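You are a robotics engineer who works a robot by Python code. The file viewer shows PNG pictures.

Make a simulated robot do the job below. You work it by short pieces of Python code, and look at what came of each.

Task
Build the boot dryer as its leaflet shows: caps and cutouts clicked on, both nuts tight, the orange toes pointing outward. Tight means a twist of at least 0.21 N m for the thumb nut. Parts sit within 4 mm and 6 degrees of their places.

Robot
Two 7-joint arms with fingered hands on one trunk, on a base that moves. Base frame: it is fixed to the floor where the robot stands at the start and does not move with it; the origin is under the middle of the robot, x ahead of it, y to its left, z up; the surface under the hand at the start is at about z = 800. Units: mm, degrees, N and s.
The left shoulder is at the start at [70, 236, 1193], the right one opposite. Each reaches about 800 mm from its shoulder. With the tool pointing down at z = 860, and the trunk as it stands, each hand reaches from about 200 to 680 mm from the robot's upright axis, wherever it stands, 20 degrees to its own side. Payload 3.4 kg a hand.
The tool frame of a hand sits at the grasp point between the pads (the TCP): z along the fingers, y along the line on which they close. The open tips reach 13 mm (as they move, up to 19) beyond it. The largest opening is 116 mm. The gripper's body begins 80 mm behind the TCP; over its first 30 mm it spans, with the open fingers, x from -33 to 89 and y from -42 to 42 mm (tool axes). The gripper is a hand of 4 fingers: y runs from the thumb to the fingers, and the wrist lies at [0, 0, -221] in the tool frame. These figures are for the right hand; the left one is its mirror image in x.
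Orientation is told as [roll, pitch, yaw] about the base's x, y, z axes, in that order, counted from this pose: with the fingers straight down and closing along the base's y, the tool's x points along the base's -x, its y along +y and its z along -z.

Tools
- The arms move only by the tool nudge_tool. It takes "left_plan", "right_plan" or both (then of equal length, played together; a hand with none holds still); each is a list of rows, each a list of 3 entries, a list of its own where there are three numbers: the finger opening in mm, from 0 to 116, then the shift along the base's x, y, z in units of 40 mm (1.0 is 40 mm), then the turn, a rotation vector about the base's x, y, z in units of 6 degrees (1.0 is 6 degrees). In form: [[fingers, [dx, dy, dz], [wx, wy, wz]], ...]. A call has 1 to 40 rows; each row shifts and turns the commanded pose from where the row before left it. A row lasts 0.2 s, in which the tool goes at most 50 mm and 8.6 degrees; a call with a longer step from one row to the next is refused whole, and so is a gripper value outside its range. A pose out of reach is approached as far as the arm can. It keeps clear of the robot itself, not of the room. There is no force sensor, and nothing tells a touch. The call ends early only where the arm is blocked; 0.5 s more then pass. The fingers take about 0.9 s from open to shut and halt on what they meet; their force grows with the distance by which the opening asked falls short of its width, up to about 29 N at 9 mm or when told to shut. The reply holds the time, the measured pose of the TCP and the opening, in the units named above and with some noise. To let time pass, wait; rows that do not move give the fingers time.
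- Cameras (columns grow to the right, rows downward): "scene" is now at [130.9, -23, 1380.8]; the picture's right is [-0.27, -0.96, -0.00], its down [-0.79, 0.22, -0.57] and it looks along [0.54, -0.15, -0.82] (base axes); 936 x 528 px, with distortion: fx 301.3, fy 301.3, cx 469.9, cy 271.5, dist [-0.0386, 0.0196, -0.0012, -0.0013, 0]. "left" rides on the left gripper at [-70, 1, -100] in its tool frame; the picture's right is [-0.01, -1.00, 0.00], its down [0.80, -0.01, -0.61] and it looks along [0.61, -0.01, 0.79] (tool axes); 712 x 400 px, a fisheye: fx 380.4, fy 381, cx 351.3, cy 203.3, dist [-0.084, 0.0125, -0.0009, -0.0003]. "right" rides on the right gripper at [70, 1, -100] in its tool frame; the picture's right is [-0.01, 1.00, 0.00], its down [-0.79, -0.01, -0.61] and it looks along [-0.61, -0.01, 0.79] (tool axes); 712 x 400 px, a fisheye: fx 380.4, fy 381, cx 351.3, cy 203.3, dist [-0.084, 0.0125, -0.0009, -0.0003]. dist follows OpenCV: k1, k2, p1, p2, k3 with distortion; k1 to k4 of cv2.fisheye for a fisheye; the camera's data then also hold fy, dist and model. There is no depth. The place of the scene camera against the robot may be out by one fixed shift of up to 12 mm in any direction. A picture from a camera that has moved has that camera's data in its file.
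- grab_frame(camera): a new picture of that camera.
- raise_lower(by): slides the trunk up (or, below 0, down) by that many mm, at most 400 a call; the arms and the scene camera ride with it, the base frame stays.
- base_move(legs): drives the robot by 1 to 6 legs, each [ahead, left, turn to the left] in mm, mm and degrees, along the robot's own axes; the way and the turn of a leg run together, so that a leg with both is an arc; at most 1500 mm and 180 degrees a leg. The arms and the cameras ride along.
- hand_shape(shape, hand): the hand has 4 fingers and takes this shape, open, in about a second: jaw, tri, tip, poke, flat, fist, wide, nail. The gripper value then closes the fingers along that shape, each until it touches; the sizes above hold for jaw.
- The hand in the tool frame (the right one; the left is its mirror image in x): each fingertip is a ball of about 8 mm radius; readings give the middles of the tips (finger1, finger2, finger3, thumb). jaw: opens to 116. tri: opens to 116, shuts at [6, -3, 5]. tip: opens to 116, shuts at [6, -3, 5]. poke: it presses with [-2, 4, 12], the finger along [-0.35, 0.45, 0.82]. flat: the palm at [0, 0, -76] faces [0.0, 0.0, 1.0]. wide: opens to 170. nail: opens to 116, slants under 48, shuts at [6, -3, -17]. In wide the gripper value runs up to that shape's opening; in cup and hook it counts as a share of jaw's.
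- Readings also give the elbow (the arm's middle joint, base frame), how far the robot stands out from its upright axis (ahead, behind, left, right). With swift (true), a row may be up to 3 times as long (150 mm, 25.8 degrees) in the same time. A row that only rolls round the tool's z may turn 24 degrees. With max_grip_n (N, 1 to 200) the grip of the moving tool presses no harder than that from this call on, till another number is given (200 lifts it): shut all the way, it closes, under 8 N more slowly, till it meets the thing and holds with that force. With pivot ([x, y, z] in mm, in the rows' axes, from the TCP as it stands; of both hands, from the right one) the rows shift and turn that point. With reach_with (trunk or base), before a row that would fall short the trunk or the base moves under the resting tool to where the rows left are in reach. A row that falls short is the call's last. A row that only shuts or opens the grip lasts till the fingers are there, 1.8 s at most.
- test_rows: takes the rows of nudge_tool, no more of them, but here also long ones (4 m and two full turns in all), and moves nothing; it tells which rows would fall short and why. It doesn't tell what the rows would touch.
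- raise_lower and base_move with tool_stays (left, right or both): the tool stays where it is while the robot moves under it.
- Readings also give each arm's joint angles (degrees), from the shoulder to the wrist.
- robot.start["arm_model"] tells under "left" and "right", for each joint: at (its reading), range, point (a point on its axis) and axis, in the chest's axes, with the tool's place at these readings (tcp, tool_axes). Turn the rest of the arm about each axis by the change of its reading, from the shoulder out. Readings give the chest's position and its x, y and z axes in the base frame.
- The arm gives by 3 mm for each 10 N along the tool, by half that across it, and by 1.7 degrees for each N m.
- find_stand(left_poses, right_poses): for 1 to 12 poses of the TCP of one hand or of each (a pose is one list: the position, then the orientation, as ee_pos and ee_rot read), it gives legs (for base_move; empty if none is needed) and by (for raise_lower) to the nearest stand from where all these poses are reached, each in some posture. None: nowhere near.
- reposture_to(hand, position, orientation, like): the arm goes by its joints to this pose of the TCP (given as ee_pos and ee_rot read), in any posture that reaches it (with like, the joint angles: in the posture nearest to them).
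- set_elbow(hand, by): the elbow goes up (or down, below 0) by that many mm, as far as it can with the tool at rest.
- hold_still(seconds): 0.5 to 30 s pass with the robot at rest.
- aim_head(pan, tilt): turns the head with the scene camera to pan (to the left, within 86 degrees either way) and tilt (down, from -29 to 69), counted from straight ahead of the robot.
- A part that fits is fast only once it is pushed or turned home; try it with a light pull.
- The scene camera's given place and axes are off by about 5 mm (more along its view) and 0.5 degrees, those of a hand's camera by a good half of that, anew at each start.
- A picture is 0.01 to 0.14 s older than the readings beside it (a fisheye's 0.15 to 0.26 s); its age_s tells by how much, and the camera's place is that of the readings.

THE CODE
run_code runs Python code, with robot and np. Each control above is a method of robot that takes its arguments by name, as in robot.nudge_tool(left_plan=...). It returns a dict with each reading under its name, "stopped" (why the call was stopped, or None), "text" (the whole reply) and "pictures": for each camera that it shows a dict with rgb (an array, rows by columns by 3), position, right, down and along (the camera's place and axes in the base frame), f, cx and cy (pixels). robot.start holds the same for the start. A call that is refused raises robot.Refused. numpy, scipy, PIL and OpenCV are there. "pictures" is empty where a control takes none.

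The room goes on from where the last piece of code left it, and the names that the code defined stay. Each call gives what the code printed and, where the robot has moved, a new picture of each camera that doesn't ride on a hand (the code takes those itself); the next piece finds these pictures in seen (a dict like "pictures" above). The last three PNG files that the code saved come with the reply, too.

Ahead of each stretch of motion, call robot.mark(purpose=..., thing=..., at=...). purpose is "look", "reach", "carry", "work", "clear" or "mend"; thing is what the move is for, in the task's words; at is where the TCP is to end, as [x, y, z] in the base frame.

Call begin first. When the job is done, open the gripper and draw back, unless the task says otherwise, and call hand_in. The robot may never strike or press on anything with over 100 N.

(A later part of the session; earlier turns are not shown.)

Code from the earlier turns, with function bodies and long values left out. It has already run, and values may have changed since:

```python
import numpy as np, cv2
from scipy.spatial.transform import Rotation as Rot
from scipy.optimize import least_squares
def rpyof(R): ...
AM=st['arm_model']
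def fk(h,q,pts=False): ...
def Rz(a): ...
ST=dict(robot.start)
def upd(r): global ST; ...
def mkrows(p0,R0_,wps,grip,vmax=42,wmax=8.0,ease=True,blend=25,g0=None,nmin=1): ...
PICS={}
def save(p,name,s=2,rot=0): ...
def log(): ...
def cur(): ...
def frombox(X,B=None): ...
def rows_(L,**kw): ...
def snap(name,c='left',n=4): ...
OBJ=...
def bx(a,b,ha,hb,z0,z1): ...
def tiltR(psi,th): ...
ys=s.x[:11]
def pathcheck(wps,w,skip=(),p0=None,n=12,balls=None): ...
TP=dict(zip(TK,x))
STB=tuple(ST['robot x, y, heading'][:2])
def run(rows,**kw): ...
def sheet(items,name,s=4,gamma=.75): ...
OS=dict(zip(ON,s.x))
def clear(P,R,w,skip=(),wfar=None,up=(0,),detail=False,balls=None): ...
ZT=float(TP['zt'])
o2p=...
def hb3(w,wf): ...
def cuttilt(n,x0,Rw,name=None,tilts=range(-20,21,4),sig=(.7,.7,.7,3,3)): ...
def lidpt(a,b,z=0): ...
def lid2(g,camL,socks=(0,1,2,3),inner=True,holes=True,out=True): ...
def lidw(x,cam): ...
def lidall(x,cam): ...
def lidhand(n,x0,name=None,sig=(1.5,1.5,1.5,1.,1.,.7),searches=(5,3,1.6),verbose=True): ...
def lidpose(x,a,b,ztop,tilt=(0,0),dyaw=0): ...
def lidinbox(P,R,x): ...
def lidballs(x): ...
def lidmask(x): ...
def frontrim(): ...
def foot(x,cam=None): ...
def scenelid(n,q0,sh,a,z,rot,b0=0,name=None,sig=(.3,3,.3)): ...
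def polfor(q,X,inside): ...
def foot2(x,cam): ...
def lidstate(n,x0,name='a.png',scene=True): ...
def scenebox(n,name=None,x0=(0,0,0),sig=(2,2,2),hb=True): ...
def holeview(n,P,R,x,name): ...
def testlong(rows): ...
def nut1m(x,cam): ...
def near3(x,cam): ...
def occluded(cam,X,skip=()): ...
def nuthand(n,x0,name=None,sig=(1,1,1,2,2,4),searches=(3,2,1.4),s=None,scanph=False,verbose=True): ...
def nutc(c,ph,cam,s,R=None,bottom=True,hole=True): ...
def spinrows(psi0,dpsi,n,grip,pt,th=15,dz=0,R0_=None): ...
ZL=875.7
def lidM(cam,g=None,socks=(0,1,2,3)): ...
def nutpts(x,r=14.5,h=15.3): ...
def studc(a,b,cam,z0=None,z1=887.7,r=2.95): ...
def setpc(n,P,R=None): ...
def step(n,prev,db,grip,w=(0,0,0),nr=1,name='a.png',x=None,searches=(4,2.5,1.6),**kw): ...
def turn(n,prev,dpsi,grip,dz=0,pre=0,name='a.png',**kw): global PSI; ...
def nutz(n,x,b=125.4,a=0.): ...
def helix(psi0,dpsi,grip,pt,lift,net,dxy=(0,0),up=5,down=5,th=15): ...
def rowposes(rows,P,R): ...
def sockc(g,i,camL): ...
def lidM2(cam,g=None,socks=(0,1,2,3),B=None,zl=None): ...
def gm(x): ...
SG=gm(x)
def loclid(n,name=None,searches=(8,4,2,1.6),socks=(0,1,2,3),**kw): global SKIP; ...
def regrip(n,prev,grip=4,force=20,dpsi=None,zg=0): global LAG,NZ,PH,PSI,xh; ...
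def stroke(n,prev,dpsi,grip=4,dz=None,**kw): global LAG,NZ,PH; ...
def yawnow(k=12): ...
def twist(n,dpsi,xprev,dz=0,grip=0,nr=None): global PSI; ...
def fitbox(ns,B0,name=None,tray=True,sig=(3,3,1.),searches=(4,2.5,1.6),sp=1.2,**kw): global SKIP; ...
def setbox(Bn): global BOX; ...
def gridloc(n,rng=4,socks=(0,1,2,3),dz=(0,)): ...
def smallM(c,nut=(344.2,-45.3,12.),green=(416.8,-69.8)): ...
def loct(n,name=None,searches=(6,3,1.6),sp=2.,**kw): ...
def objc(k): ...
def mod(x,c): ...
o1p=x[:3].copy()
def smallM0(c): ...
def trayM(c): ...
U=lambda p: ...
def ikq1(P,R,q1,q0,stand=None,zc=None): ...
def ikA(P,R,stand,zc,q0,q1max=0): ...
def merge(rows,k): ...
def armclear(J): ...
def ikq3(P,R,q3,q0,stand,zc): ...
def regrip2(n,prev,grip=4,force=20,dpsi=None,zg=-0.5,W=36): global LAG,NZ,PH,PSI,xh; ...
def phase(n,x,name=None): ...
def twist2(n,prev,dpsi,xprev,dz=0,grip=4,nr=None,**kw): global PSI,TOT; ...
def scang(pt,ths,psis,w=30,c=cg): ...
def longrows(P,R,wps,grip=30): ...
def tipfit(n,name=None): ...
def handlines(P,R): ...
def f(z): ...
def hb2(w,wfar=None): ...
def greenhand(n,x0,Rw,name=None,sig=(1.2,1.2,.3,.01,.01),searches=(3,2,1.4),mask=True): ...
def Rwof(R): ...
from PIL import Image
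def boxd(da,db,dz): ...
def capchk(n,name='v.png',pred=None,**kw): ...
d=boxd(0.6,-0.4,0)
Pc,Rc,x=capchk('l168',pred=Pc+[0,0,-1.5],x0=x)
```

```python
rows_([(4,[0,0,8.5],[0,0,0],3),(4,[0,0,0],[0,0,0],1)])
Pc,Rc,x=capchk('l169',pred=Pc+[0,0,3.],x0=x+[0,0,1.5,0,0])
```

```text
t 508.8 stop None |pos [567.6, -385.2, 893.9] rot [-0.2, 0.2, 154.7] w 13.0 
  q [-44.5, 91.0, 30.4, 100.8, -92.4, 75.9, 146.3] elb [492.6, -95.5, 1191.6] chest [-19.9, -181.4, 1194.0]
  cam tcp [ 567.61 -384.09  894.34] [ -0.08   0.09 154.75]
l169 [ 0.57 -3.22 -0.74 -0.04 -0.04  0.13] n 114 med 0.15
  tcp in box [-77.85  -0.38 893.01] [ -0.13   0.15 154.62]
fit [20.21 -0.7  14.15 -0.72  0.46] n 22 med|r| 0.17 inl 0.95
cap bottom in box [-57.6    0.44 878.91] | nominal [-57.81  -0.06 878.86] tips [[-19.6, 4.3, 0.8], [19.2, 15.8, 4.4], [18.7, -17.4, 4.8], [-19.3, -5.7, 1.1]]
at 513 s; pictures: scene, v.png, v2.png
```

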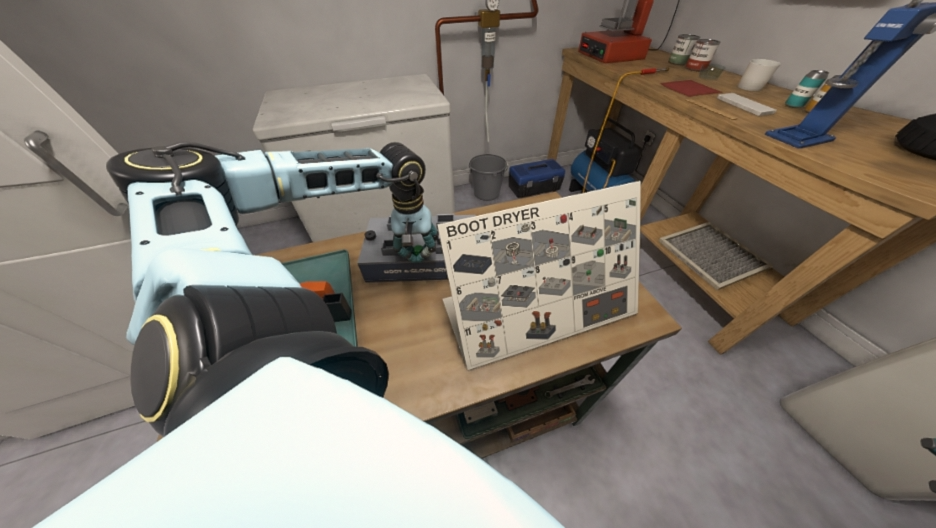

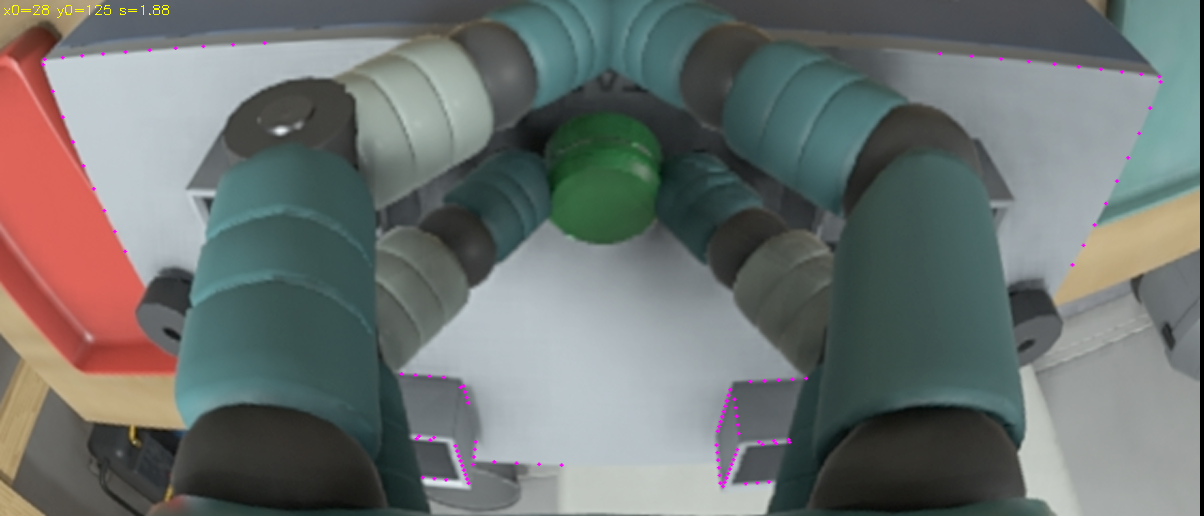

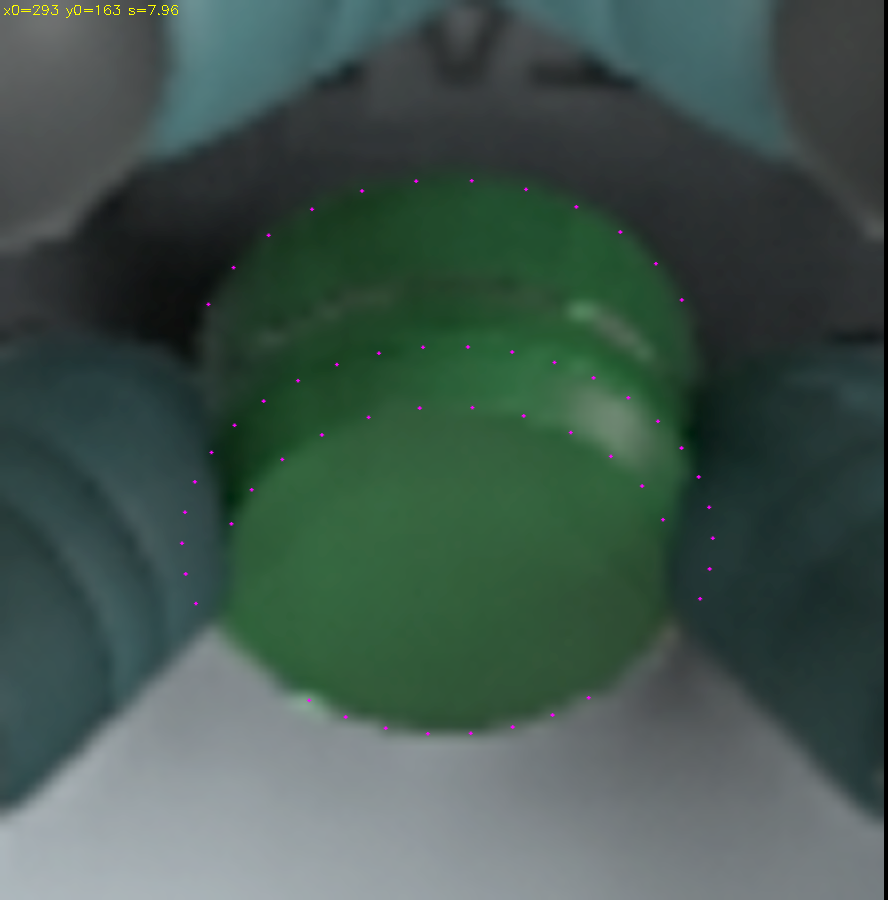

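```python
robot.mark(purpose='clear',thing='green cap',at=[567,-385,930])
rows_([(4,[0,0,-1.3],[0,0,0],1)])
rows_([(28,[0,0,0],[0,0,0],2)],max_grip_n=200)
print(ST['left_fingertips'])
p=snap('l170'); save(p,'v.png')
```

```text
t 513.5 stop None |pos [567.5, -385.1, 894.0] rot [-0.2, 0.1, 154.7] w 13.0 
  q [-44.5, 90.9, 30.5, 100.9, -92.4, 76.0, 146.2] elb [492.6, -95.5, 1191.6] chest [-19.7, -181.6, 1194.2]
  cam tcp [ 567.37 -383.97  894.2 ] [ -0.07   0.14 154.73]
t 516.0 stop None |pos [567.5, -385.3, 894.4] rot [-0.2, 0.2, 154.7] w 28.3 
  q [-44.4, 90.9, 30.5, 100.9, -92.5, 76.0, 146.2] elb [492.6, -95.5, 1191.6] chest [-20.2, -181.6, 1194.2]
  cam tcp [ 567.37 -383.83  893.06] [ -0.11   0.35 154.58]
[[-19.5, 21.4, 5.1], [18.7, 21.6, 4.2], [19.2, -21.8, 5.1], [-20.2, -22.1, 4.2]]
at 516 s; pictures: scene, v.png
```

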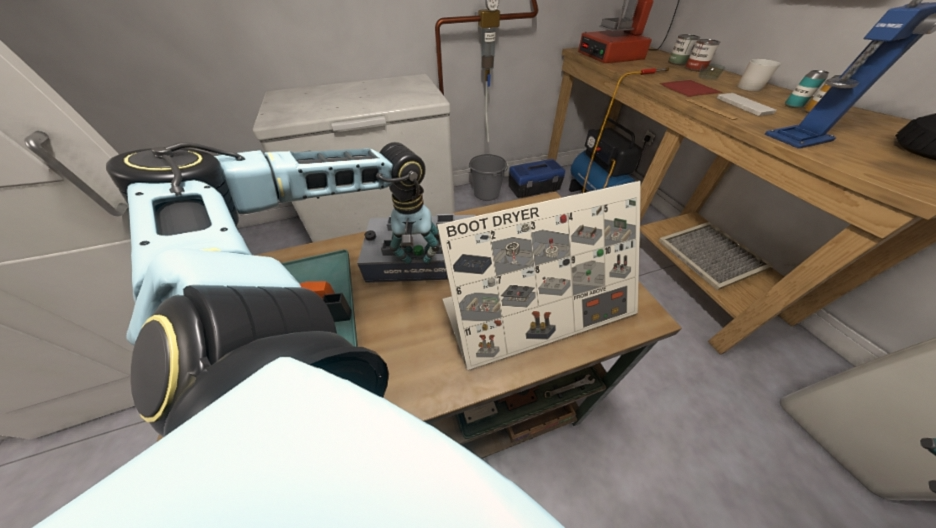

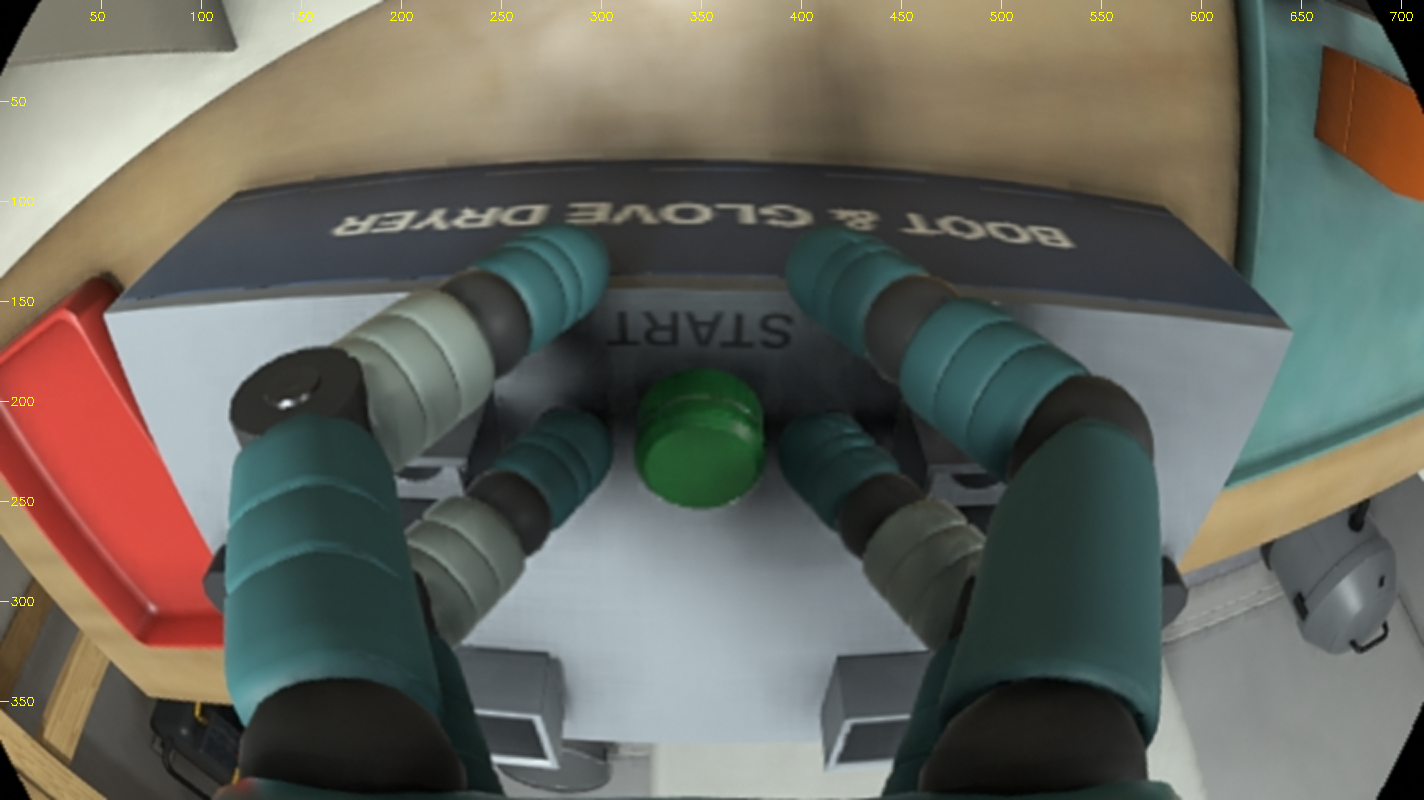

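```python
print([k for k in PICS if not k[1:].isdigit() or not k.startswith('l')])
import glob; print(sorted(glob.glob('*.png')))
print(OS, ys)
```

```text
['S1', 'S2', 'S0', 'L0', 'R0', 'S3', 's42', 's46', 'l47b', 's84', 's85', 's88', 'l106g', 'l108g', 'l110g', 's113', 's120', 'l135g', 'l137g', 'l139g', 'l143g', 's156']
['a.png', 'b.png', 'c.png', 'left.png', 'right.png', 'scene.png', 'v.png', 'v2.png', 'v3.png']
{'bx': np.float64(23.639807286977344), 'by': np.float64(17.791812939754436), 'hm': np.float64(16.045872211652597), 'xt': np.float64(55.65365194727937), 'yt': np.float64(11.200562891976224), 'zt': np.float64(48.06774751049719), 'xt2': np.float64(51.93437304148881), 'yt2': np.float64(11.09418961385805), 'H': np.float64(59.910967421253), 'xk': np.float64(18.698760447020902), 'yk': np.float64(17.169023637194996), 'xh': np.float64(-18.528389360618537), 'yh': np.float64(12.6504364986892), 'ym': np.float64(16.421891022791602), 'zm': np.float64(43.24663905009448)} [23.07 17.2  23.06 17.36 44.65 19.79  7.86 66.8  11.1   4.85 76.31]
at 516 s; pictures: none, as the robot has not moved
```

```python
ims=[robot.grab_frame(camera='scene')['pictures']['scene']['rgb'].astype(float) for i in range(8)]
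im=np.mean(ims,0)
src=np.float32([[438,222],[641,182],[637,313],[467,368]]); W,Hh=1600,1150
Hm=cv2.getPerspectiveTransform(src,np.float32([[0,0],[W,0],[W,Hh],[0,Hh]]))
Image.fromarray(cv2.warpPerspective(im,Hm,(W,Hh),flags=cv2.INTER_CUBIC).clip(0,255).astype(np.uint8)).save('v.png')
for n in ['S1','S2','S3','s42','s84']:
    print(n,PICS[n]['position'].round(),PICS[n]['along'].round(2))
```

```text
S1 [ 130.  -21. 1381.] [ 0.55 -0.15 -0.82]
S2 [  99.  -89. 1392.] [ 0.59 -0.3  -0.74]
S3 [  78. -268. 1393.] [ 0.59 -0.3  -0.75]
s42 [  78. -269. 1393.] [ 0.59 -0.3  -0.75]
s84 [  85. -145. 1394.] [ 0.59 -0.3  -0.75]
at 516 s; pictures: v.png
```

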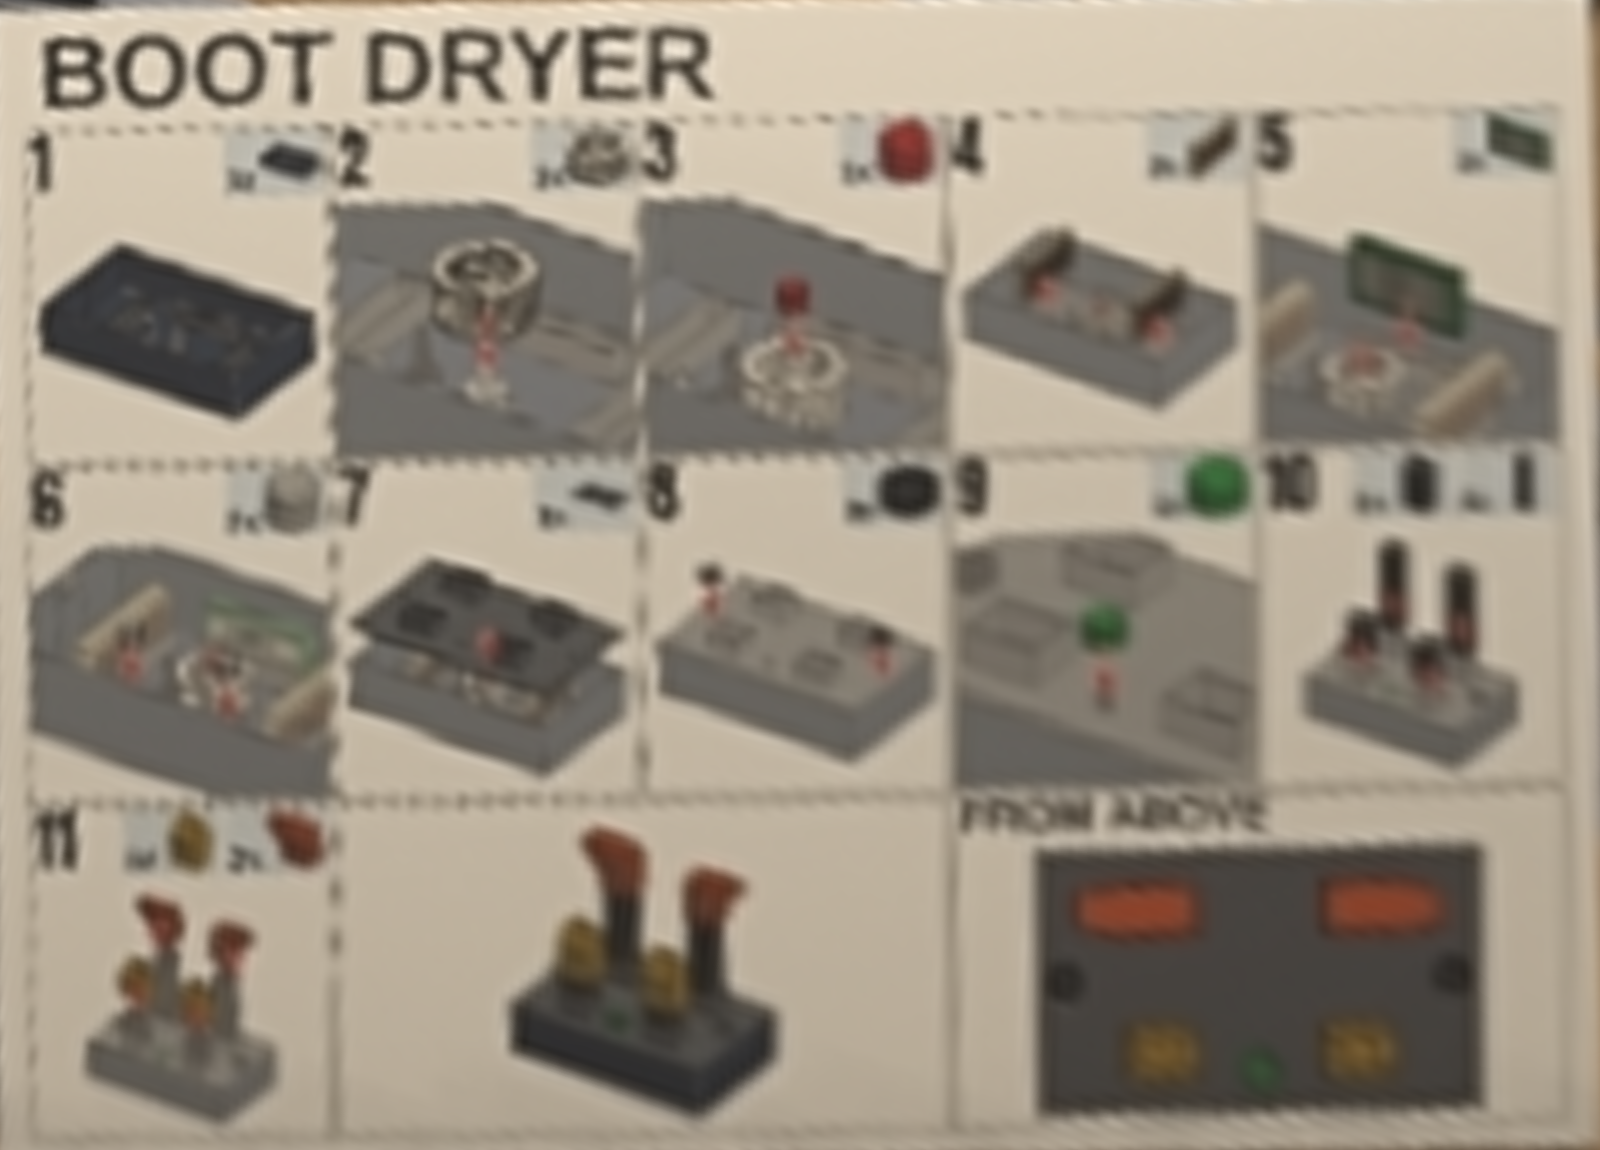

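```python
FP=np.array([19.3,0.,4.9])
TUB={k:np.array([TP[k+'x'],TP[k+'y'],TP[k+'w']]) for k in ('t1','t2','s1','s2')}
TL={'t1':149.3,'t2':149.3,'s1':69.5,'s2':69.5}
SK={'FL':(-45.9,63.65),'FR':(-45.9,-63.65),'RL':(45.9,63.65),'RR':(45.9,-63.65)}
def gp(xy,z,psi,th=0,pt=FP):
    R=tiltR(psi,th); return np.r_[xy[:2],z]-R@pt,R
for k,psis in (('t2',(128.4,-51.6)),('t1',(172.7,-7.3)),('s1',(70.4,)),('s2',(69.45,))):
    for psi in psis:
        P,R=gp(TUB[k],ZT+TL[k]-13,psi); sk=(k,)+(('t2',) if k!='t2' else ())+(('t1',) if k[0]=='s' else ())
        print(k,psi,P.round(),clear(P,R,40,skip=sk,detail=True,balls=hb2(40)))
P0,R0=cur()
def seqtest(wps,P0=None,R0=None,g=30):
    if P0 is None: P0,R0=cur()
    t=robot.test_rows(left_plan=longrows(P0,R0,wps,g))['text']; return t.split('left fingertips')[0]
t2g=gp(TUB['t2'],ZT+149.3-13,128.4)
for s in ('RR','RL'):
    sx=frombox([*SK[s],0])
    wps=[(P0+[0,0,40],R0),(t2g[0]+[0,0,50],t2g[1]),t2g,(t2g[0]+[0,0,105],t2g[1]),gp(sx,ZL+136+35,64.35),gp(sx,ZL+136,64.35)]
    print(s,[w[0].round() for w in wps]); print(seqtest(wps))
```

```text
t2 128.4 [519. -82. 948.] [('t1', -2.3), ('s1', 74.4), ('o2', 89.5)]
t2 -51.6 [ 543. -112.  948.] [('t1', 20.1), ('s1', 59.4), ('o2', 73.4)]
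t1 172.7 [ 438. -102.  948.] [('o1', 86.2), ('s1', 101.5), ('floor', 128.2)]
t1 -7.3 [ 477. -107.  948.] [('s1', 74.8), ('o1', 111.9), ('o2', 115.0)]
s1 70.4 [ 551. -157.  868.] [('o2', -4.4), ('rim', 44.5), ('floor', 48.4)]
s2 69.45 [746.  75. 868.] [('y1', 0.4), ('rim', 40.8), ('floor', 48.4)]
RR [array([ 567., -384.,  933.]), array([519., -82., 998.]), array([519., -82., 948.]), array([ 519.,  -82., 1053.]), array([ 658., -476., 1052.]), array([ 658., -476., 1017.])]
left hand would fall short: row 4, 5 (row 4: joint 1, 6 at its end (1 is at the shoulder); short by 42.0 mm and 0.0 degrees; another posture of the arm reaches the last pose; with reach_with the robot looks for a place from which the rows are in reach)

RL [array([ 567., -384.,  933.]), array([519., -82., 998.]), array([519., -82., 948.]), array([ 519.,  -82., 1053.]), array([ 713., -361., 1052.]), array([ 713., -361., 1017.])]
left hand would fall short: row 4, 5 (row 4: joint 1, 6 at its end (1 is at the shoulder); short by 42.0 mm and 0.0 degrees; another posture of the arm reaches the last pose; with reach_with the robot looks for a place from which the rows are in reach)
at 516 s; pictures: scene
```

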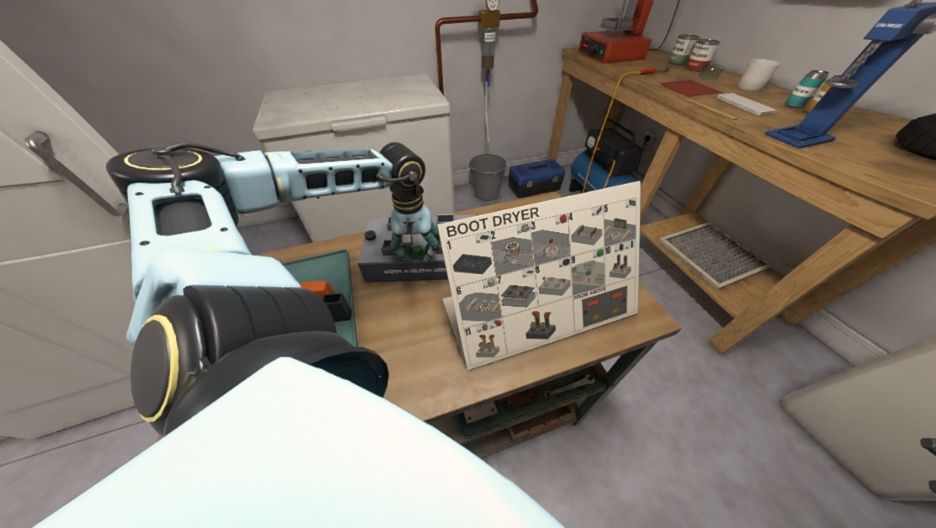

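```python
np.set_printoptions(linewidth=200)
print(hb2(40).round(0).tolist())
NPt=np.array([-18.6,0.9,4.9])
for k,psis,gone in (('t2',(128.4,-51.6,38.4),()),('t1',(172.7,-7.3,82.7),()),('t1',(172.7,-7.3,82.7),('t2',)),('s1',(70.4,160.4),('t1','t2')),('s2',(69.45,159.45),('t1','t2'))):
    for psi in psis:
        w=37 if abs((psi-TUB[k][2]+90)%180-90)<10 else 49
        for nm,pt in (('far',FP),('near',NPt)):
            o=[]
            for dep in (9,13):
                P,R=gp(TUB[k],ZT+TL[k]-dep,psi,0,pt); o.append(clear(P,R,w,skip=(k,)+gone,detail=True,balls=hb2(w))[0])
            print(k,gone,psi,w,nm,o)
```

```text
[[-19.0, 28.0, 5.0, 8.0], [-19.0, 29.0, 3.0, 8.0], [-19.0, 30.0, 1.0, 8.0], [-19.0, 30.0, -1.0, 8.0], [-19.0, 31.0, -3.0, 8.0], [-19.0, 32.0, -5.0, 8.0], [-19.0, 33.0, -7.0, 8.0], [-19.0, 33.0, -9.0, 8.0], [-19.0, 34.0, -11.0, 8.0], [-19.0, 35.0, -13.0, 8.0], [-19.0, 35.0, -13.0, 8.0], [-19.0, 36.0, -16.0, 8.0], [-19.0, 38.0, -20.0, 8.0], [-19.0, 39.0, -23.0, 8.0], [-19.0, 40.0, -26.0, 9.0], [-19.0, 41.0, -30.0, 9.0], [-19.0, 43.0, -33.0, 9.0], [-19.0, 44.0, -36.0, 9.0], [-19.0, 45.0, -40.0, 9.0], [-19.0, 46.0, -43.0, 10.0], [-19.0, 46.0, -43.0, 10.0], [-19.0, 44.0, -47.0, 9.0], [-19.0, 42.0, -51.0, 9.0], [-19.0, 40.0, -55.0, 9.0], [-19.0, 38.0, -59.0, 9.0], [-19.0, 36.0, -64.0, 9.0], [-19.0, 34.0, -68.0, 9.0], [-19.0, 32.0, -72.0, 9.0], [-19.0, 30.0, -76.0, 9.0], [-19.0, 28.0, -80.0, 9.0], [-19.0, -28.0, 5.0, 8.0], [-19.0, -29.0, 3.0, 8.0], [-19.0, -30.0, 1.0, 8.0], [-19.0, -30.0, -1.0, 8.0], [-19.0, -31.0, -3.0, 8.0], [-19.0, -32.0, -5.0, 8.0], [-19.0, -33.0, -7.0, 8.0], [-19.0, -33.0, -9.0, 8.0], [-19.0, -34.0, -11.0, 8.0], [-19.0, -35.0, -13.0, 8.0], [-19.0, -35.0, -13.0, 8.0], [-19.0, -36.0, -16.0, 8.0], [-19.0, -38.0, -20.0, 8.0], [-19.0, -39.0,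 -23.0, 8.0], [-19.0, -40.0, -26.0, 9.0], [-19.0, -41.0, -30.0, 9.0], [-19.0, -43.0, -33.0, 9.0], [-19.0, -44.0, -36.0, 9.0], [-19.0, -45.0, -40.0, 9.0], [-19.0, -46.0, -43.0, 10.0], [-19.0, -46.0, -43.0, 10.0], [-19.0, -44.0, -47.0, 9.0], [-19.0, -42.0, -51.0, 9.0], [-19.0, -40.0, -55.0, 9.0], [-19.0, -38.0, -59.0, 9.0], [-19.0, -36.0, -64.0, 9.0], [-19.0, -34.0, -68.0, 9.0], [-19.0, -32.0, -72.0, 9.0], [-19.0, -30.0, -76.0, 9.0], [-19.0, -28.0, -80.0, 9.0], [19.0, 28.0, 5.0, 8.0], [19.0, 29.0, 3.0, 8.0], [19.0, 30.0, 1.0, 8.0], [19.0, 30.0, -1.0, 8.0], [19.0, 31.0, -3.0, 8.0], [19.0, 32.0, -5.0, 8.0], [19.0, 33.0, -7.0, 8.0], [19.0, 33.0, -9.0, 8.0], [19.0, 34.0, -11.0, 8.0], [19.0, 35.0, -13.0, 8.0], [19.0, 35.0, -13.0, 8.0], [19.0, 36.0, -16.0, 8.0], [19.0, 38.0, -20.0, 8.0], [19.0, 39.0, -23.0, 8.0], [19.0, 40.0, -26.0, 9.0], [19.0, 41.0, -30.0, 9.0], [19.0, 43.0, -33.0, 9.0], [19.0, 44.0, -36.0, 9.0], [19.0, 45.0, -40.0, 9.0], [19.0, 46.0, -43.0, 10.0], [19.0, 46.0, -43.0, 10.0], [19.0, 44.0, -47.0, 9.0], [19.0, 42.0, -51.0, 9.0], [19.0, 40.0, -55.0, 9.0], [19.0, 38.0, -59.0, 9.0], [19.0, 36.0, -64.0, 9.0], [19.0, 34.0, -68.0, 9.0], [19.0, 32.0, -72.0, 9.0], [19.0, 30.0, -76.0, 9.0], [19.0, 28.0, -80.0, 9.0], [19.0, -28.0, 5.0, 8.0], [19.0, -29.0, 3.0, 8.0], [19.0, -30.0, 1.0, 8.0], [19.0, -30.0, -1.0, 8.0], [19.0, -31.0, -3.0, 8.0], [19.0, -32.0, -5.0, 8.0], [19.0, -33.0, -7.0, 8.0], [19.0, -33.0, -9.0, 8.0], [19.0, -34.0, -11.0, 8.0], [19.0, -35.0, -13.0, 8.0], [19.0, -35.0, -13.0, 8.0], [19.0, -36.0, -16.0, 8.0], [19.0, -38.0, -20.0, 8.0], [19.0, -39.0, -23.0, 8.0], [19.0, -40.0, -26.0, 9.0], [19.0, -41.0, -30.0, 9.0], [19.0, -43.0, -33.0, 9.0], [19.0, -44.0, -36.0, 9.0], [19.0, -45.0, -40.0, 9.0], [19.0, -46.0, -43.0, 10.0], [19.0, -46.0, -43.0, 10.0], [19.0, -44.0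, -47.0, 9.0], [19.0, -42.0, -51.0, 9.0], [19.0, -40.0, -55.0, 9.0], [19.0, -38.0, -59.0, 9.0], [19.0, -36.0, -64.0, 9.0], [19.0, -34.0, -68.0, 9.0], [19.0, -32.0, -72.0, 9.0], [19.0, -30.0, -76.0, 9.0], [19.0, -28.0, -80.0, 9.0], [-18.0, -27.0, -91.0, 15.0], [-18.0, -27.0, -115.0, 15.0], [-18.0, 0.0, -91.0, 15.0], [-18.0, 0.0, -115.0, 15.0], [-18.0, 27.0, -91.0, 15.0], [-18.0, 27.0, -115.0, 15.0], [18.0, -27.0, -91.0, 15.0], [18.0, -27.0, -115.0, 15.0], [18.0, 0.0, -91.0, 15.0], [18.0, 0.0, -115.0, 15.0], [18.0, 27.0, -91.0, 15.0], [18.0, 27.0, -115.0, 15.0], [-50.0, -10.0, -105.0, 15.0], [-50.0, -10.0, -125.0, 15.0], [-50.0, 10.0, -105.0, 15.0], [-50.0, 10.0, -125.0, 15.0], [-74.0, -10.0, -105.0, 15.0], [-74.0, -10.0, -125.0, 15.0], [-74.0, 10.0, -105.0, 15.0], [-74.0, 10.0, -125.0, 15.0], [0.0, 0.0, -160.0, 48.0], [0.0, 0.0, -200.0, 48.0], [0.0, 0.0, -230.0, 48.0], [43.0, -4.0, -97.0, 4.0], [43.0, -4.0, -101.0, 4.0], [43.0, -4.0, -105.0, 4.0], [43.0, -4.0, -109.0, 4.0], [43.0, -4.0, -113.0, 4.0], [43.0, -4.0, -117.0, 4.0], [43.0, -4.0, -121.0, 4.0], [43.0, 0.0, -97.0, 4.0], [43.0, 0.0, -101.0, 4.0], [43.0, 0.0, -105.0, 4.0], [43.0, 0.0, -109.0, 4.0], [43.0, 0.0, -113.0, 4.0], [43.0, 0.0, -117.0, 4.0], [43.0, 0.0, -121.0, 4.0], [43.0, 4.0, -97.0, 4.0], [43.0, 4.0, -101.0, 4.0], [43.0, 4.0, -105.0, 4.0], [43.0, 4.0, -109.0, 4.0], [43.0, 4.0, -113.0, 4.0], [43.0, 4.0, -117.0, 4.0], [43.0, 4.0, -121.0, 4.0]]
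t2 () 128.4 37 far [('t1', -0.1), ('t1', -1.5)]
t2 () 128.4 37 near [('t1', 22.1), ('t1', 20.8)]
t2 () -51.6 37 far [('t1', 22.0), ('t1', 20.7)]
t2 () -51.6 37 near [('t1', -1.1), ('t1', -2.5)]
t2 () 38.4 49 far [('t1', 30.7), ('t1', 30.7)]
t2 () 38.4 49 near [('t1', -6.6), ('t1', -7.2)]
t1 () 172.7 37 far [('t2', 40.9), ('t2', 40.9)]
t1 () 172.7 37 near [('t2', 4.8), ('t2', 4.8)]
t1 () -7.3 37 far [('t2', 3.8), ('t2', 3.8)]
t1 () -7.3 37 near [('t2', 40.1), ('t2', 40.1)]
t1 () 82.7 49 far [('t2', 13.4), ('t2', 12.5)]
t1 () 82.7 49 near [('t2', 14.1), ('t2', 13.3)]
t1 ('t2',) 172.7 37 far [('o1', 89.1), ('o1', 85.9)]
t1 ('t2',) 172.7 37 near [('s1', 78.8), ('s1', 75.5)]
t1 ('t2',) -7.3 37 far [('s1', 78.2), ('s1', 75.0)]
t1 ('t2',) -7.3 37 near [('o1', 89.4), ('o1', 86.1)]
t1 ('t2',) 82.7 49 far [('s1', 88.7), ('s1', 85.8)]
t1 ('t2',) 82.7 49 near [('s1', 79.6), ('s1', 76.5)]
s1 ('t1', 't2') 70.4 37 far [('o2', -1.6), ('o2', -3.2)]
s1 ('t1', 't2') 70.4 37 near [('o2', 15.0), ('o2', 14.0)]
s1 ('t1', 't2') 160.4 49 far [('o2', 24.7), ('o2', 24.0)]
s1 ('t1', 't2') 160.4 49 near [('o2', -6.3), ('o2', -10.3)]
s2 ('t1', 't2') 69.45 37 far [('y1', 1.9), ('y1', 0.8)]
s2 ('t1', 't2') 69.45 37 near [('y1', 2.5), ('y1', 0.9)]
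s2 ('t1', 't2') 159.45 49 far [('y1', -8.1), ('y1', -9.5)]
s2 ('t1', 't2') 159.45 49 near [('y1', 24.7), ('y1', 23.7)]
at 516 s; pictures: none, as the robot has not moved
```

```python
lo_,hi_=np.array(AM['left']['range']).T
def marg(P,R,st,zc,q0=None):
    Rb=Rz(-69.8); c=np.array([st[0],st[1],zc]); pl=Rb.T@(np.array(P)-c); Rl=Rb.T@R
    best=None
    for q00 in ([[-35,75,35,110,-100,85,0]] if q0 is None else [q0]):
        q=np.array(q00,float); psi=rpyof(R)[2]; q[6]=np.clip(((psi-20+180)%360)-180,-160,160)
        def f(q):
            T,RR=fk('left',q); m=np.minimum(q-lo_,hi_-q); return np.r_[T-pl,Rot.from_matrix(RR@Rl.T).as_rotvec()*300,0.3*np.exp(-m/8)]
        s=least_squares(f,q,bounds=(lo_,hi_),max_nfev=60); e=np.linalg.norm(s.fun[:6]); m=np.minimum(s.x-lo_,hi_-s.x)
        best=(e,m.min(),int(m.argmin())+1,s.x)
    return best
sx={s:frombox([*SK[s],0]) for s in SK}
poses={'t1':gp(TUB['t1'],943,172.7),'t1up':gp(TUB['t1'],1050,172.7),'t2':gp(TUB['t2'],943,128.4),'t2up':gp(TUB['t2'],1050,128.4),
'RR':gp(sx['RR'],1012,64.35),'RRup':gp(sx['RR'],1050,64.35),'RL':gp(sx['RL'],1012,64.35),'RLup':gp(sx['RL'],1050,64.35),
's1':gp(TUB['s1'],864,160.4),'s2':gp(TUB['s2'],864,159.45,0,NPt),'s2t':gp(TUB['s2'],864,159.45,12,NPt),'FR':gp(sx['FR'],933,154.35),'FL':gp(sx['FL'],933,154.35),
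'y1':gp([684.8,48.2],845,59.5,0,np.array([0,0,5])),'y2':gp([697.9,-28.1],845,94.7,0,np.array([0,0,5])),'o2':gp(o2p,848,70.6,0,np.array([0,0,5])),'o1':gp(o1p,848,69.95,0,np.array([0,0,5])),
'oRR':gp(sx['RR'],1085,64.35,0,np.array([0,0,5])),'oRL':gp(sx['RL'],1085,64.35,0,np.array([0,0,5]))}
import time; t0=time.time()
for st in (STB,(-10,-120)):
  for zc in (1194,1270,1330,1400):
    o=[]
    for k,(P,R) in poses.items():
        e,m,j,q=marg(P,R,st,zc); o.append(f"{k}:"+(f"X{e:.0f}" if e>1 else f"{m:.0f}({j})"))
    print(st,zc,' '.join(o))
print(time.time()-t0)
```

```text
(-20.2, -182.2) 1194 t1:X9 t1up:X40 t2:5(6) t2up:X34 RR:14(2) RRup:17(2) RL:32(1) RLup:30(6) s1:13(6) s2:X2 s2t:24(1) FR:24(7) FL:21(6) y1:17(1) y2:22(6) o2:17(6) o1:X59 oRR:11(2) oRL:24(6)
(-20.2, -182.2) 1270 t1:2(4) t1up:X10 t2:11(6) t2up:2(6) RR:8(1) RRup:13(1) RL:22(1) RLup:29(1) s1:19(1) s2:X17 s2t:21(1) FR:16(1) FL:31(6) y1:19(1) y2:21(1) o2:18(1) o1:X6 oRR:12(2) oRL:27(1)
(-20.2, -182.2) 1330 t1:9(4) t1up:X5 t2:15(1) t2up:7(6) RR:X3 RRup:5(1) RL:9(1) RLup:18(1) s1:17(1) s2:X34 s2t:X9 FR:4(1) FL:40(7) y1:28(1) y2:30(1) o2:20(1) o1:5(1) oRR:8(1) oRL:19(1)
(-20.2, -182.2) 1400 t1:14(1) t1up:4(4) t2:17(1) t2up:13(6) RR:X38 RRup:X17 RL:35(6) RLup:0(1) s1:18(1) s2:X61 s2t:X37 FR:27(7) FL:44(7) y1:X20 y2:X10 o2:28(1) o1:6(1) oRR:X6 oRL:8(1)
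(-10, -120) 1194 t1:X25 t1up:X35 t2:5(6) t2up:X25 RR:1(1) RRup:2(1) RL:18(1) RLup:20(1) s1:16(6) s2:25(6) s2t:20(1) FR:16(1) FL:32(7) y1:19(6) y2:22(6) o2:19(6) o1:X65 oRR:X4 oRL:17(2)
(-10, -120) 1270 t1:X7 t1up:X26 t2:12(6) t2up:3(6) RR:X9 RRup:X1 RL:9(1) RLup:14(1) s1:22(1) s2:28(4) s2t:21(1) FR:6(1) FL:24(1) y1:20(1) y2:24(1) o2:20(1) o1:X11 oRR:X3 oRL:15(2)
(-10, -120) 1330 t1:5(4) t1up:X20 t2:17(1) t2up:8(6) RR:X29 RRup:X16 RL:X5 RLup:5(1) s1:21(1) s2:X11 s2t:26(1) FR:X12 FL:35(6) y1:20(1) y2:30(1) o2:25(1) o1:4(5) oRR:X12 oRL:9(1)
(-10, -120) 1400 t1:13(1) t1up:1(4) t2:17(1) t2up:14(6) RR:X64 RRup:X44 RL:X37 RLup:X18 s1:25(1) s2:X38 s2t:X12 FR:X64 FL:39(7) y1:22(4) y2:29(4) o2:37(1) o1:6(5) oRR:X34 oRL:X6
33.50249671936035
at 516 s; pictures: none, as the robot has not moved
```

```python
def ms(P,R,zc,st=STB):
    e,m,j,q=marg(P,R,st,zc); return (f"X{e:.0f}" if e>1 else f"{m:.0f}({j})")
for zc in (1280,1305):
    for th in (0,-10):
        print(zc,th,'t1',[ms(*gp(TUB['t1'],z,172.7,th),zc) for z in (943,985)],'mid',ms(*gp([520,-265],1040,130,th),zc),'RL',[ms(*gp(sx['RL'],z,64.35,th),zc) for z in (1012,1045)],'RR',[ms(*gp(sx['RR'],z,64.35,th),zc) for z in (1012,1045)])
    for th in (0,8):
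        print(zc,th,'t2',[ms(*gp(TUB['t2'],z,128.4,th),zc) for z in (943,985,1040)],'RL',[ms(*gp(sx['RL'],z,64.35,th),zc) for z in (1012,1045)],'RR',[ms(*gp(sx['RR'],z,64.35,th),zc) for z in (1012,1045)])
```

```text
1280 0 t1 ['3(4)', 'X2'] mid 8(6) RL ['18(1)', '27(1)'] RR ['7(1)', '11(1)']
1280 -10 t1 ['7(6)', '3(6)'] mid 5(6) RL ['16(1)', '21(1)'] RR ['2(1)', '6(1)']
1280 0 t2 ['12(6)', '8(6)', '4(6)'] RL ['18(1)', '27(1)'] RR ['7(1)', '11(1)']
1280 8 t2 ['16(6)', '12(6)', '8(6)'] RL ['23(1)', '28(1)'] RR ['10(1)', '14(1)']
1305 0 t1 ['6(4)', '1(4)'] mid 11(6) RL ['15(1)', '21(1)'] RR ['3(1)', '8(1)']
1305 -10 t1 ['9(6)', '5(6)'] mid 8(6) RL ['11(1)', '18(1)'] RR ['X2', '3(1)']
1305 0 t2 ['14(6)', '11(6)', '6(6)'] RL ['15(1)', '21(1)'] RR ['3(1)', '8(1)']
1305 8 t2 ['18(1)', '15(6)', '10(6)'] RL ['16(1)', '23(1)'] RR ['5(1)', '11(1)']
at 516 s; pictures: none, as the robot has not moved
```

```python
robot.mark(purpose='clear',thing='green cap',at=[567,-385,994])
r=upd(robot.raise_lower(by=100)); log(); print(r['stopped'],r['chest position'],cur()[0])
OBJ['gcap']=[bx(-57.8,0,12.3,12.3,875,892.5)]; OBJ['box'][3]=bx(0,-125.4,13.7,13.7,870,891.2)
p=snap('l171'); save(p,'v.png')
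P0,R0=cur()
g1=gp(TUB['t1'],ZT+149.3-13,172.7,-8)
wps=[(g1[0]+[0,0,36],g1[1]),g1,(g1[0]+[0,0,30],g1[1]),gp([500,-230],1020,150,-8),gp([600,-310],1050,105,-8),gp(sx['RL'],ZL+136+35,64.35,-8),gp(sx['RL'],ZL+136,64.35,-8)]
print([w[0].round() for w in wps]); print(seqtest(wps))
print(pathcheck(wps[:1],37,balls=hb2(37)))
```

```text
None [-18.2, -181.0, 1294.8] [ 566.45 -383.97  993.24]
[array([ 439., -102.,  987.]), array([ 439., -102.,  951.]), array([ 439., -102.,  981.]), array([ 484., -221., 1028.]), array([ 595., -292., 1058.]), array([ 712., -362., 1054.]), array([ 712., -362., 1019.])]
every row is in reach

([('t1', 15.5), ('t2', 36.4), ('s1', 116.0)], array([ 451., -127.,  987.]))
at 518 s; pictures: scene, v.png
```

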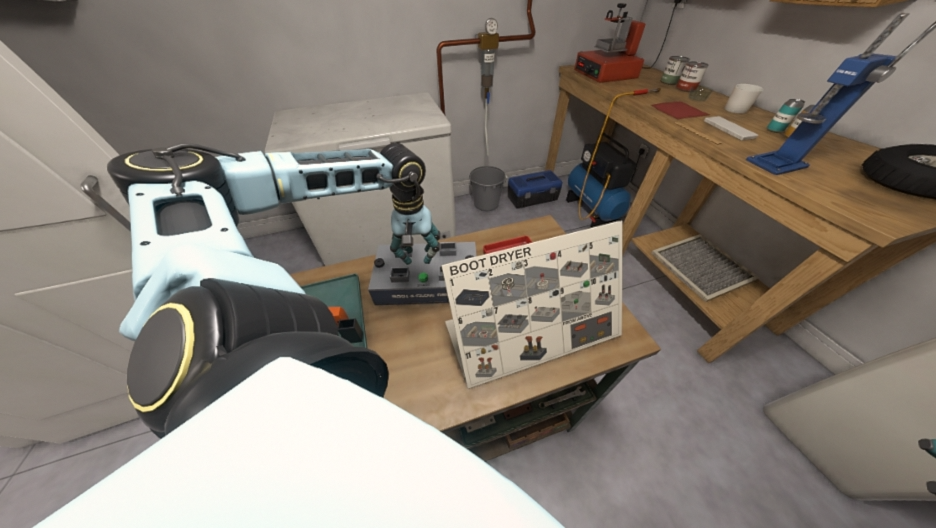

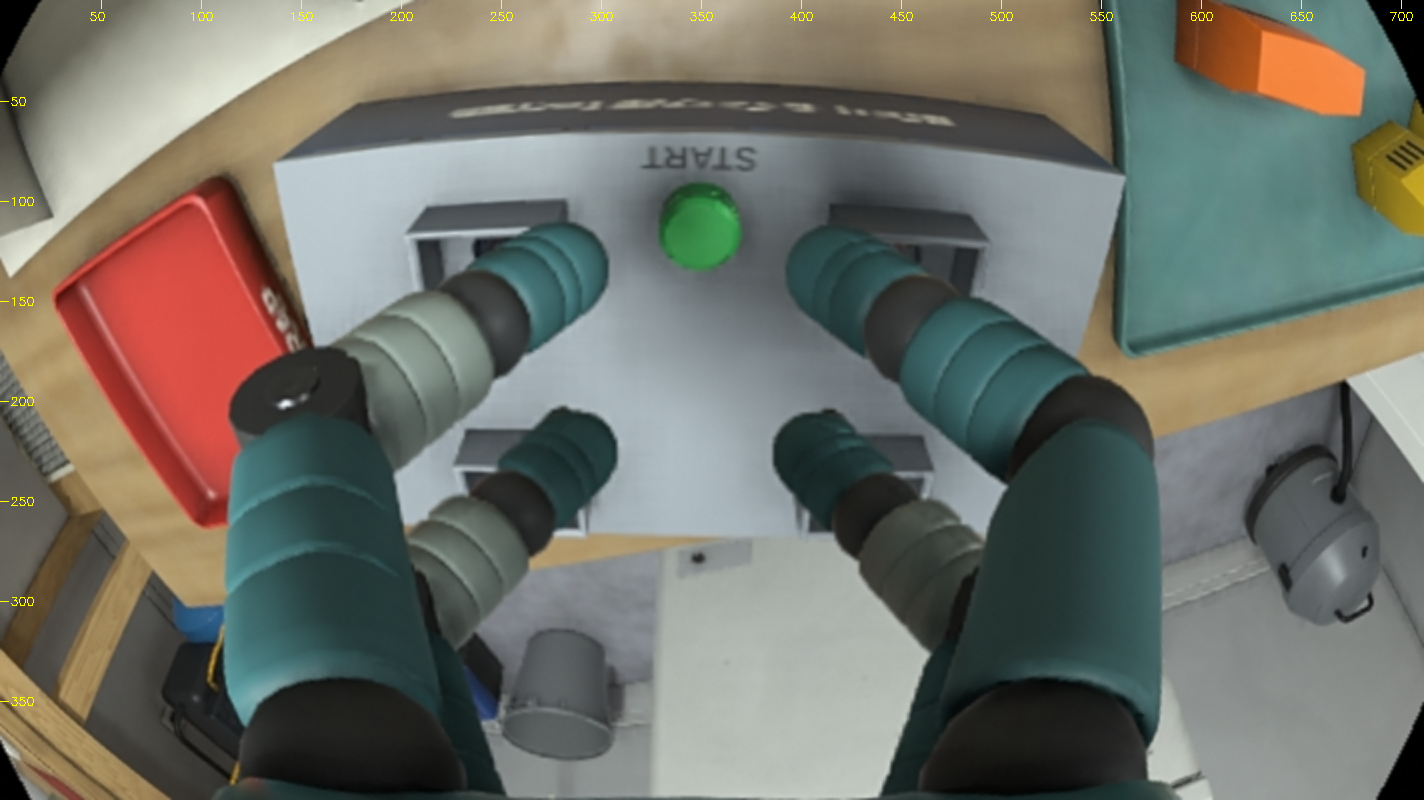

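```python
robot.mark(purpose='reach',thing='tall tube',at=[float(v) for v in g1[0].round()])
wps=[(np.array([470,-170,1000.]),tiltR(168,-6)),(g1[0]+[0,0,34],g1[1])]
print(pathcheck(wps,38,balls=hb2(38)))
rows=mkrows(P0,R0,wps,38,vmax=42)+[[38,[0,0,0],[0,0,0]]]
t=testlong(rows); print(len(rows),t)
if 'fall short' not in t:
    run(rows); p=snap('l172'); save(p,'v.png'); Pc,Rc=loct('l172','v2.png')
```

```text
([('t1', 15.4), ('t2', 42.0), ('o1', 122.2)], array([ 442., -108.,  986.]))
10 every row is in reach
left fingertips at the last pose, as now bent (base frame): [[417.0, -123.0, 983.0], [455.0, -128.0, 979.0], [460.0, -84.0, 978.0], [423.0, -79.0, 984.0]]
t 521.0 stop None |pos [440.3, -104.1, 988.0] rot [0.3, -7.9, 172.4] w 38.2 
  q [-63.1, 13.8, 68.6, 136.9, -113.2, 105.8, 126.5] elb [232.7, 81.8, 1169.9] chest [-19.8, -179.3, 1295.6]
  rows 10 cam tcp [ 441.51 -102.37  987.48] [  0.12  -7.64 172.43]
l172 [-0.07 -2.77 -0.95  0.11 -0.06  0.1 ] n 175 med 0.38
  tcp [ 438.41 -102.19  986.82] [  0.13  -7.75 172.31] reported [ 441.51 -102.37  987.48]
at 521 s; pictures: scene, v.png, v2.png
```

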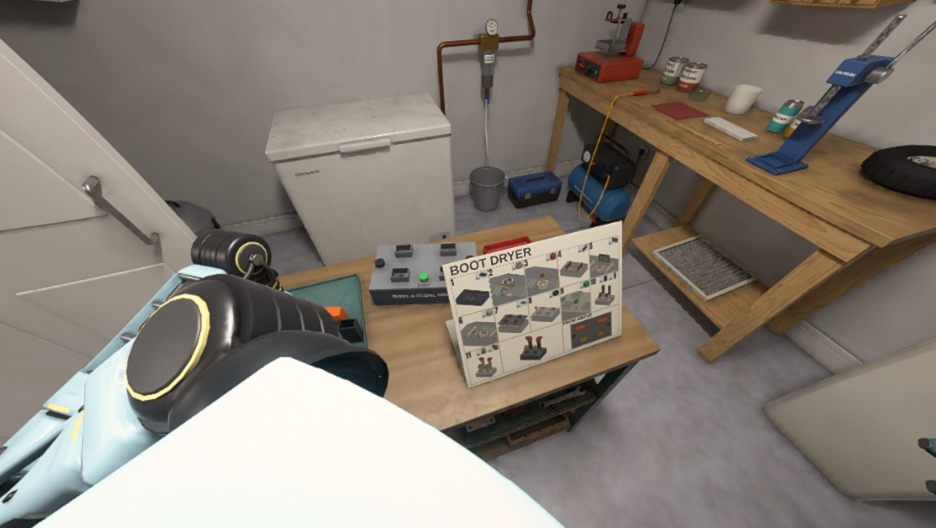

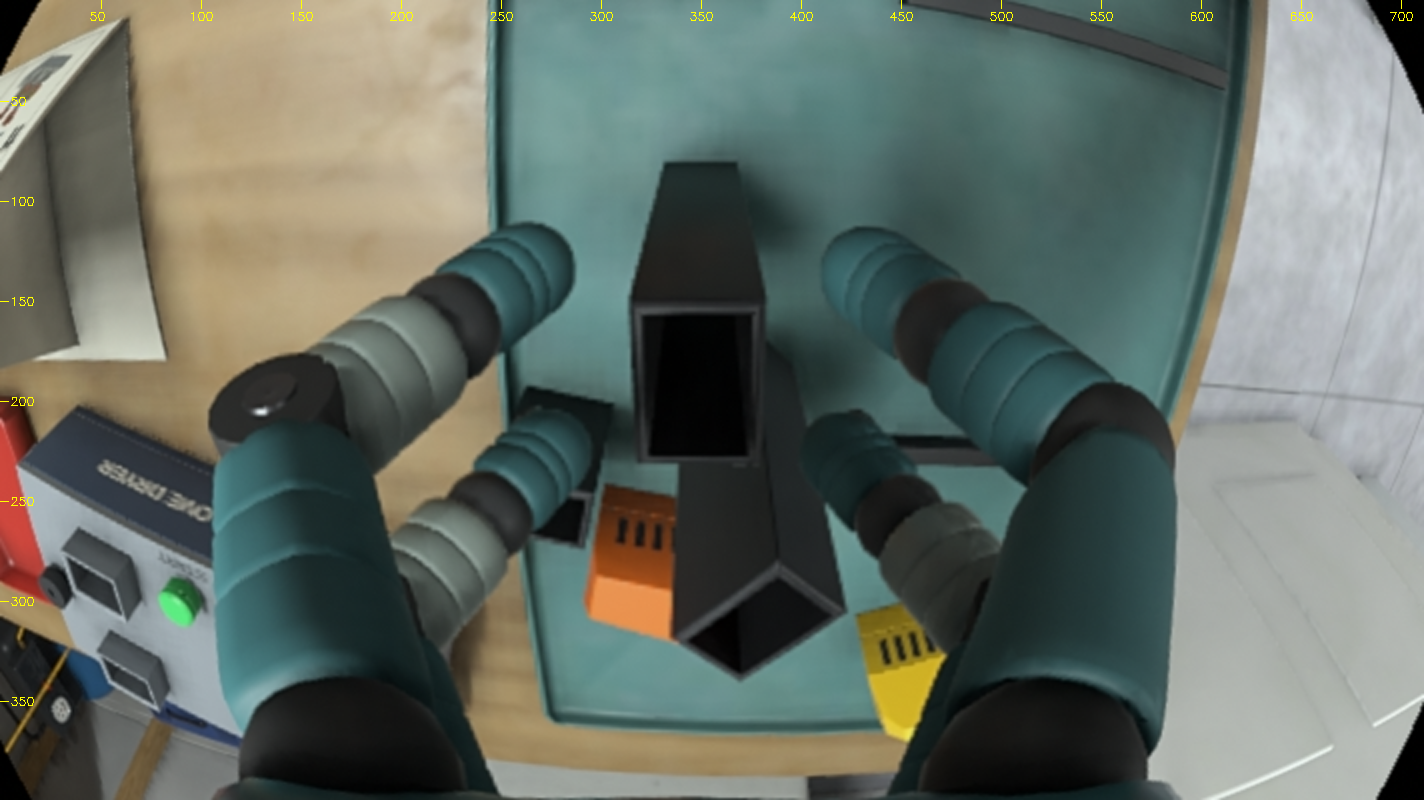

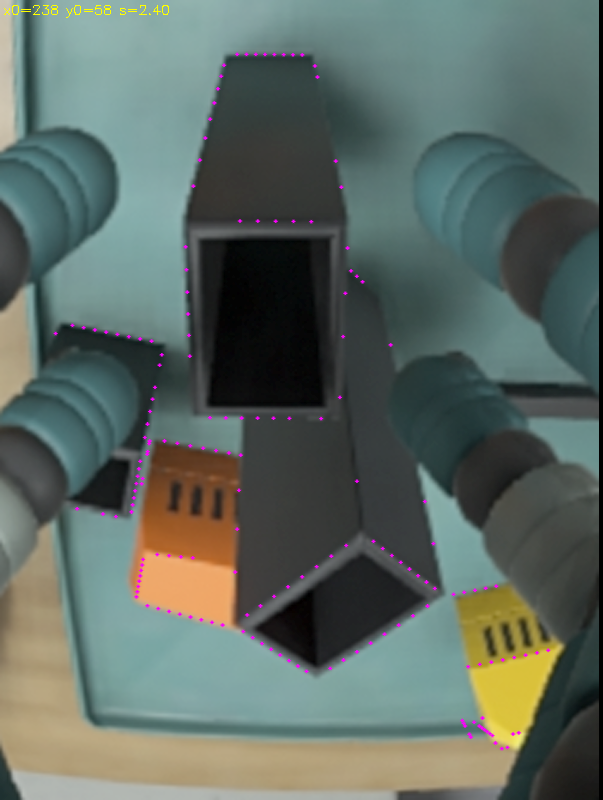

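```python
sheet([('l172',(300,70,400,245))],'v.png',s=6,gamma=.55)
print(SG)
```

```text
v.png [  0 600]
{'A': np.float64(84.65306780550335), 'B': np.float64(144.23402504452), 'fa': np.float64(-45.95888473351167), 'ra': np.float64(45.867491934167205), 'fb': np.float64(63.677507909912485), 'oa': np.float64(17.414432671367884), 'ob': np.float64(23.31164719101123), 'zs': np.float64(21.55290123764692), 'ta': np.float64(15.59944432111547), 'tb': 21.4, 'ia': np.float64(14.488916876048496), 'ib': np.float64(20.46953953652289), 'zi': np.float64(20.428994417361267), 'zf': 0.0}
at 521 s; pictures: v.png
```

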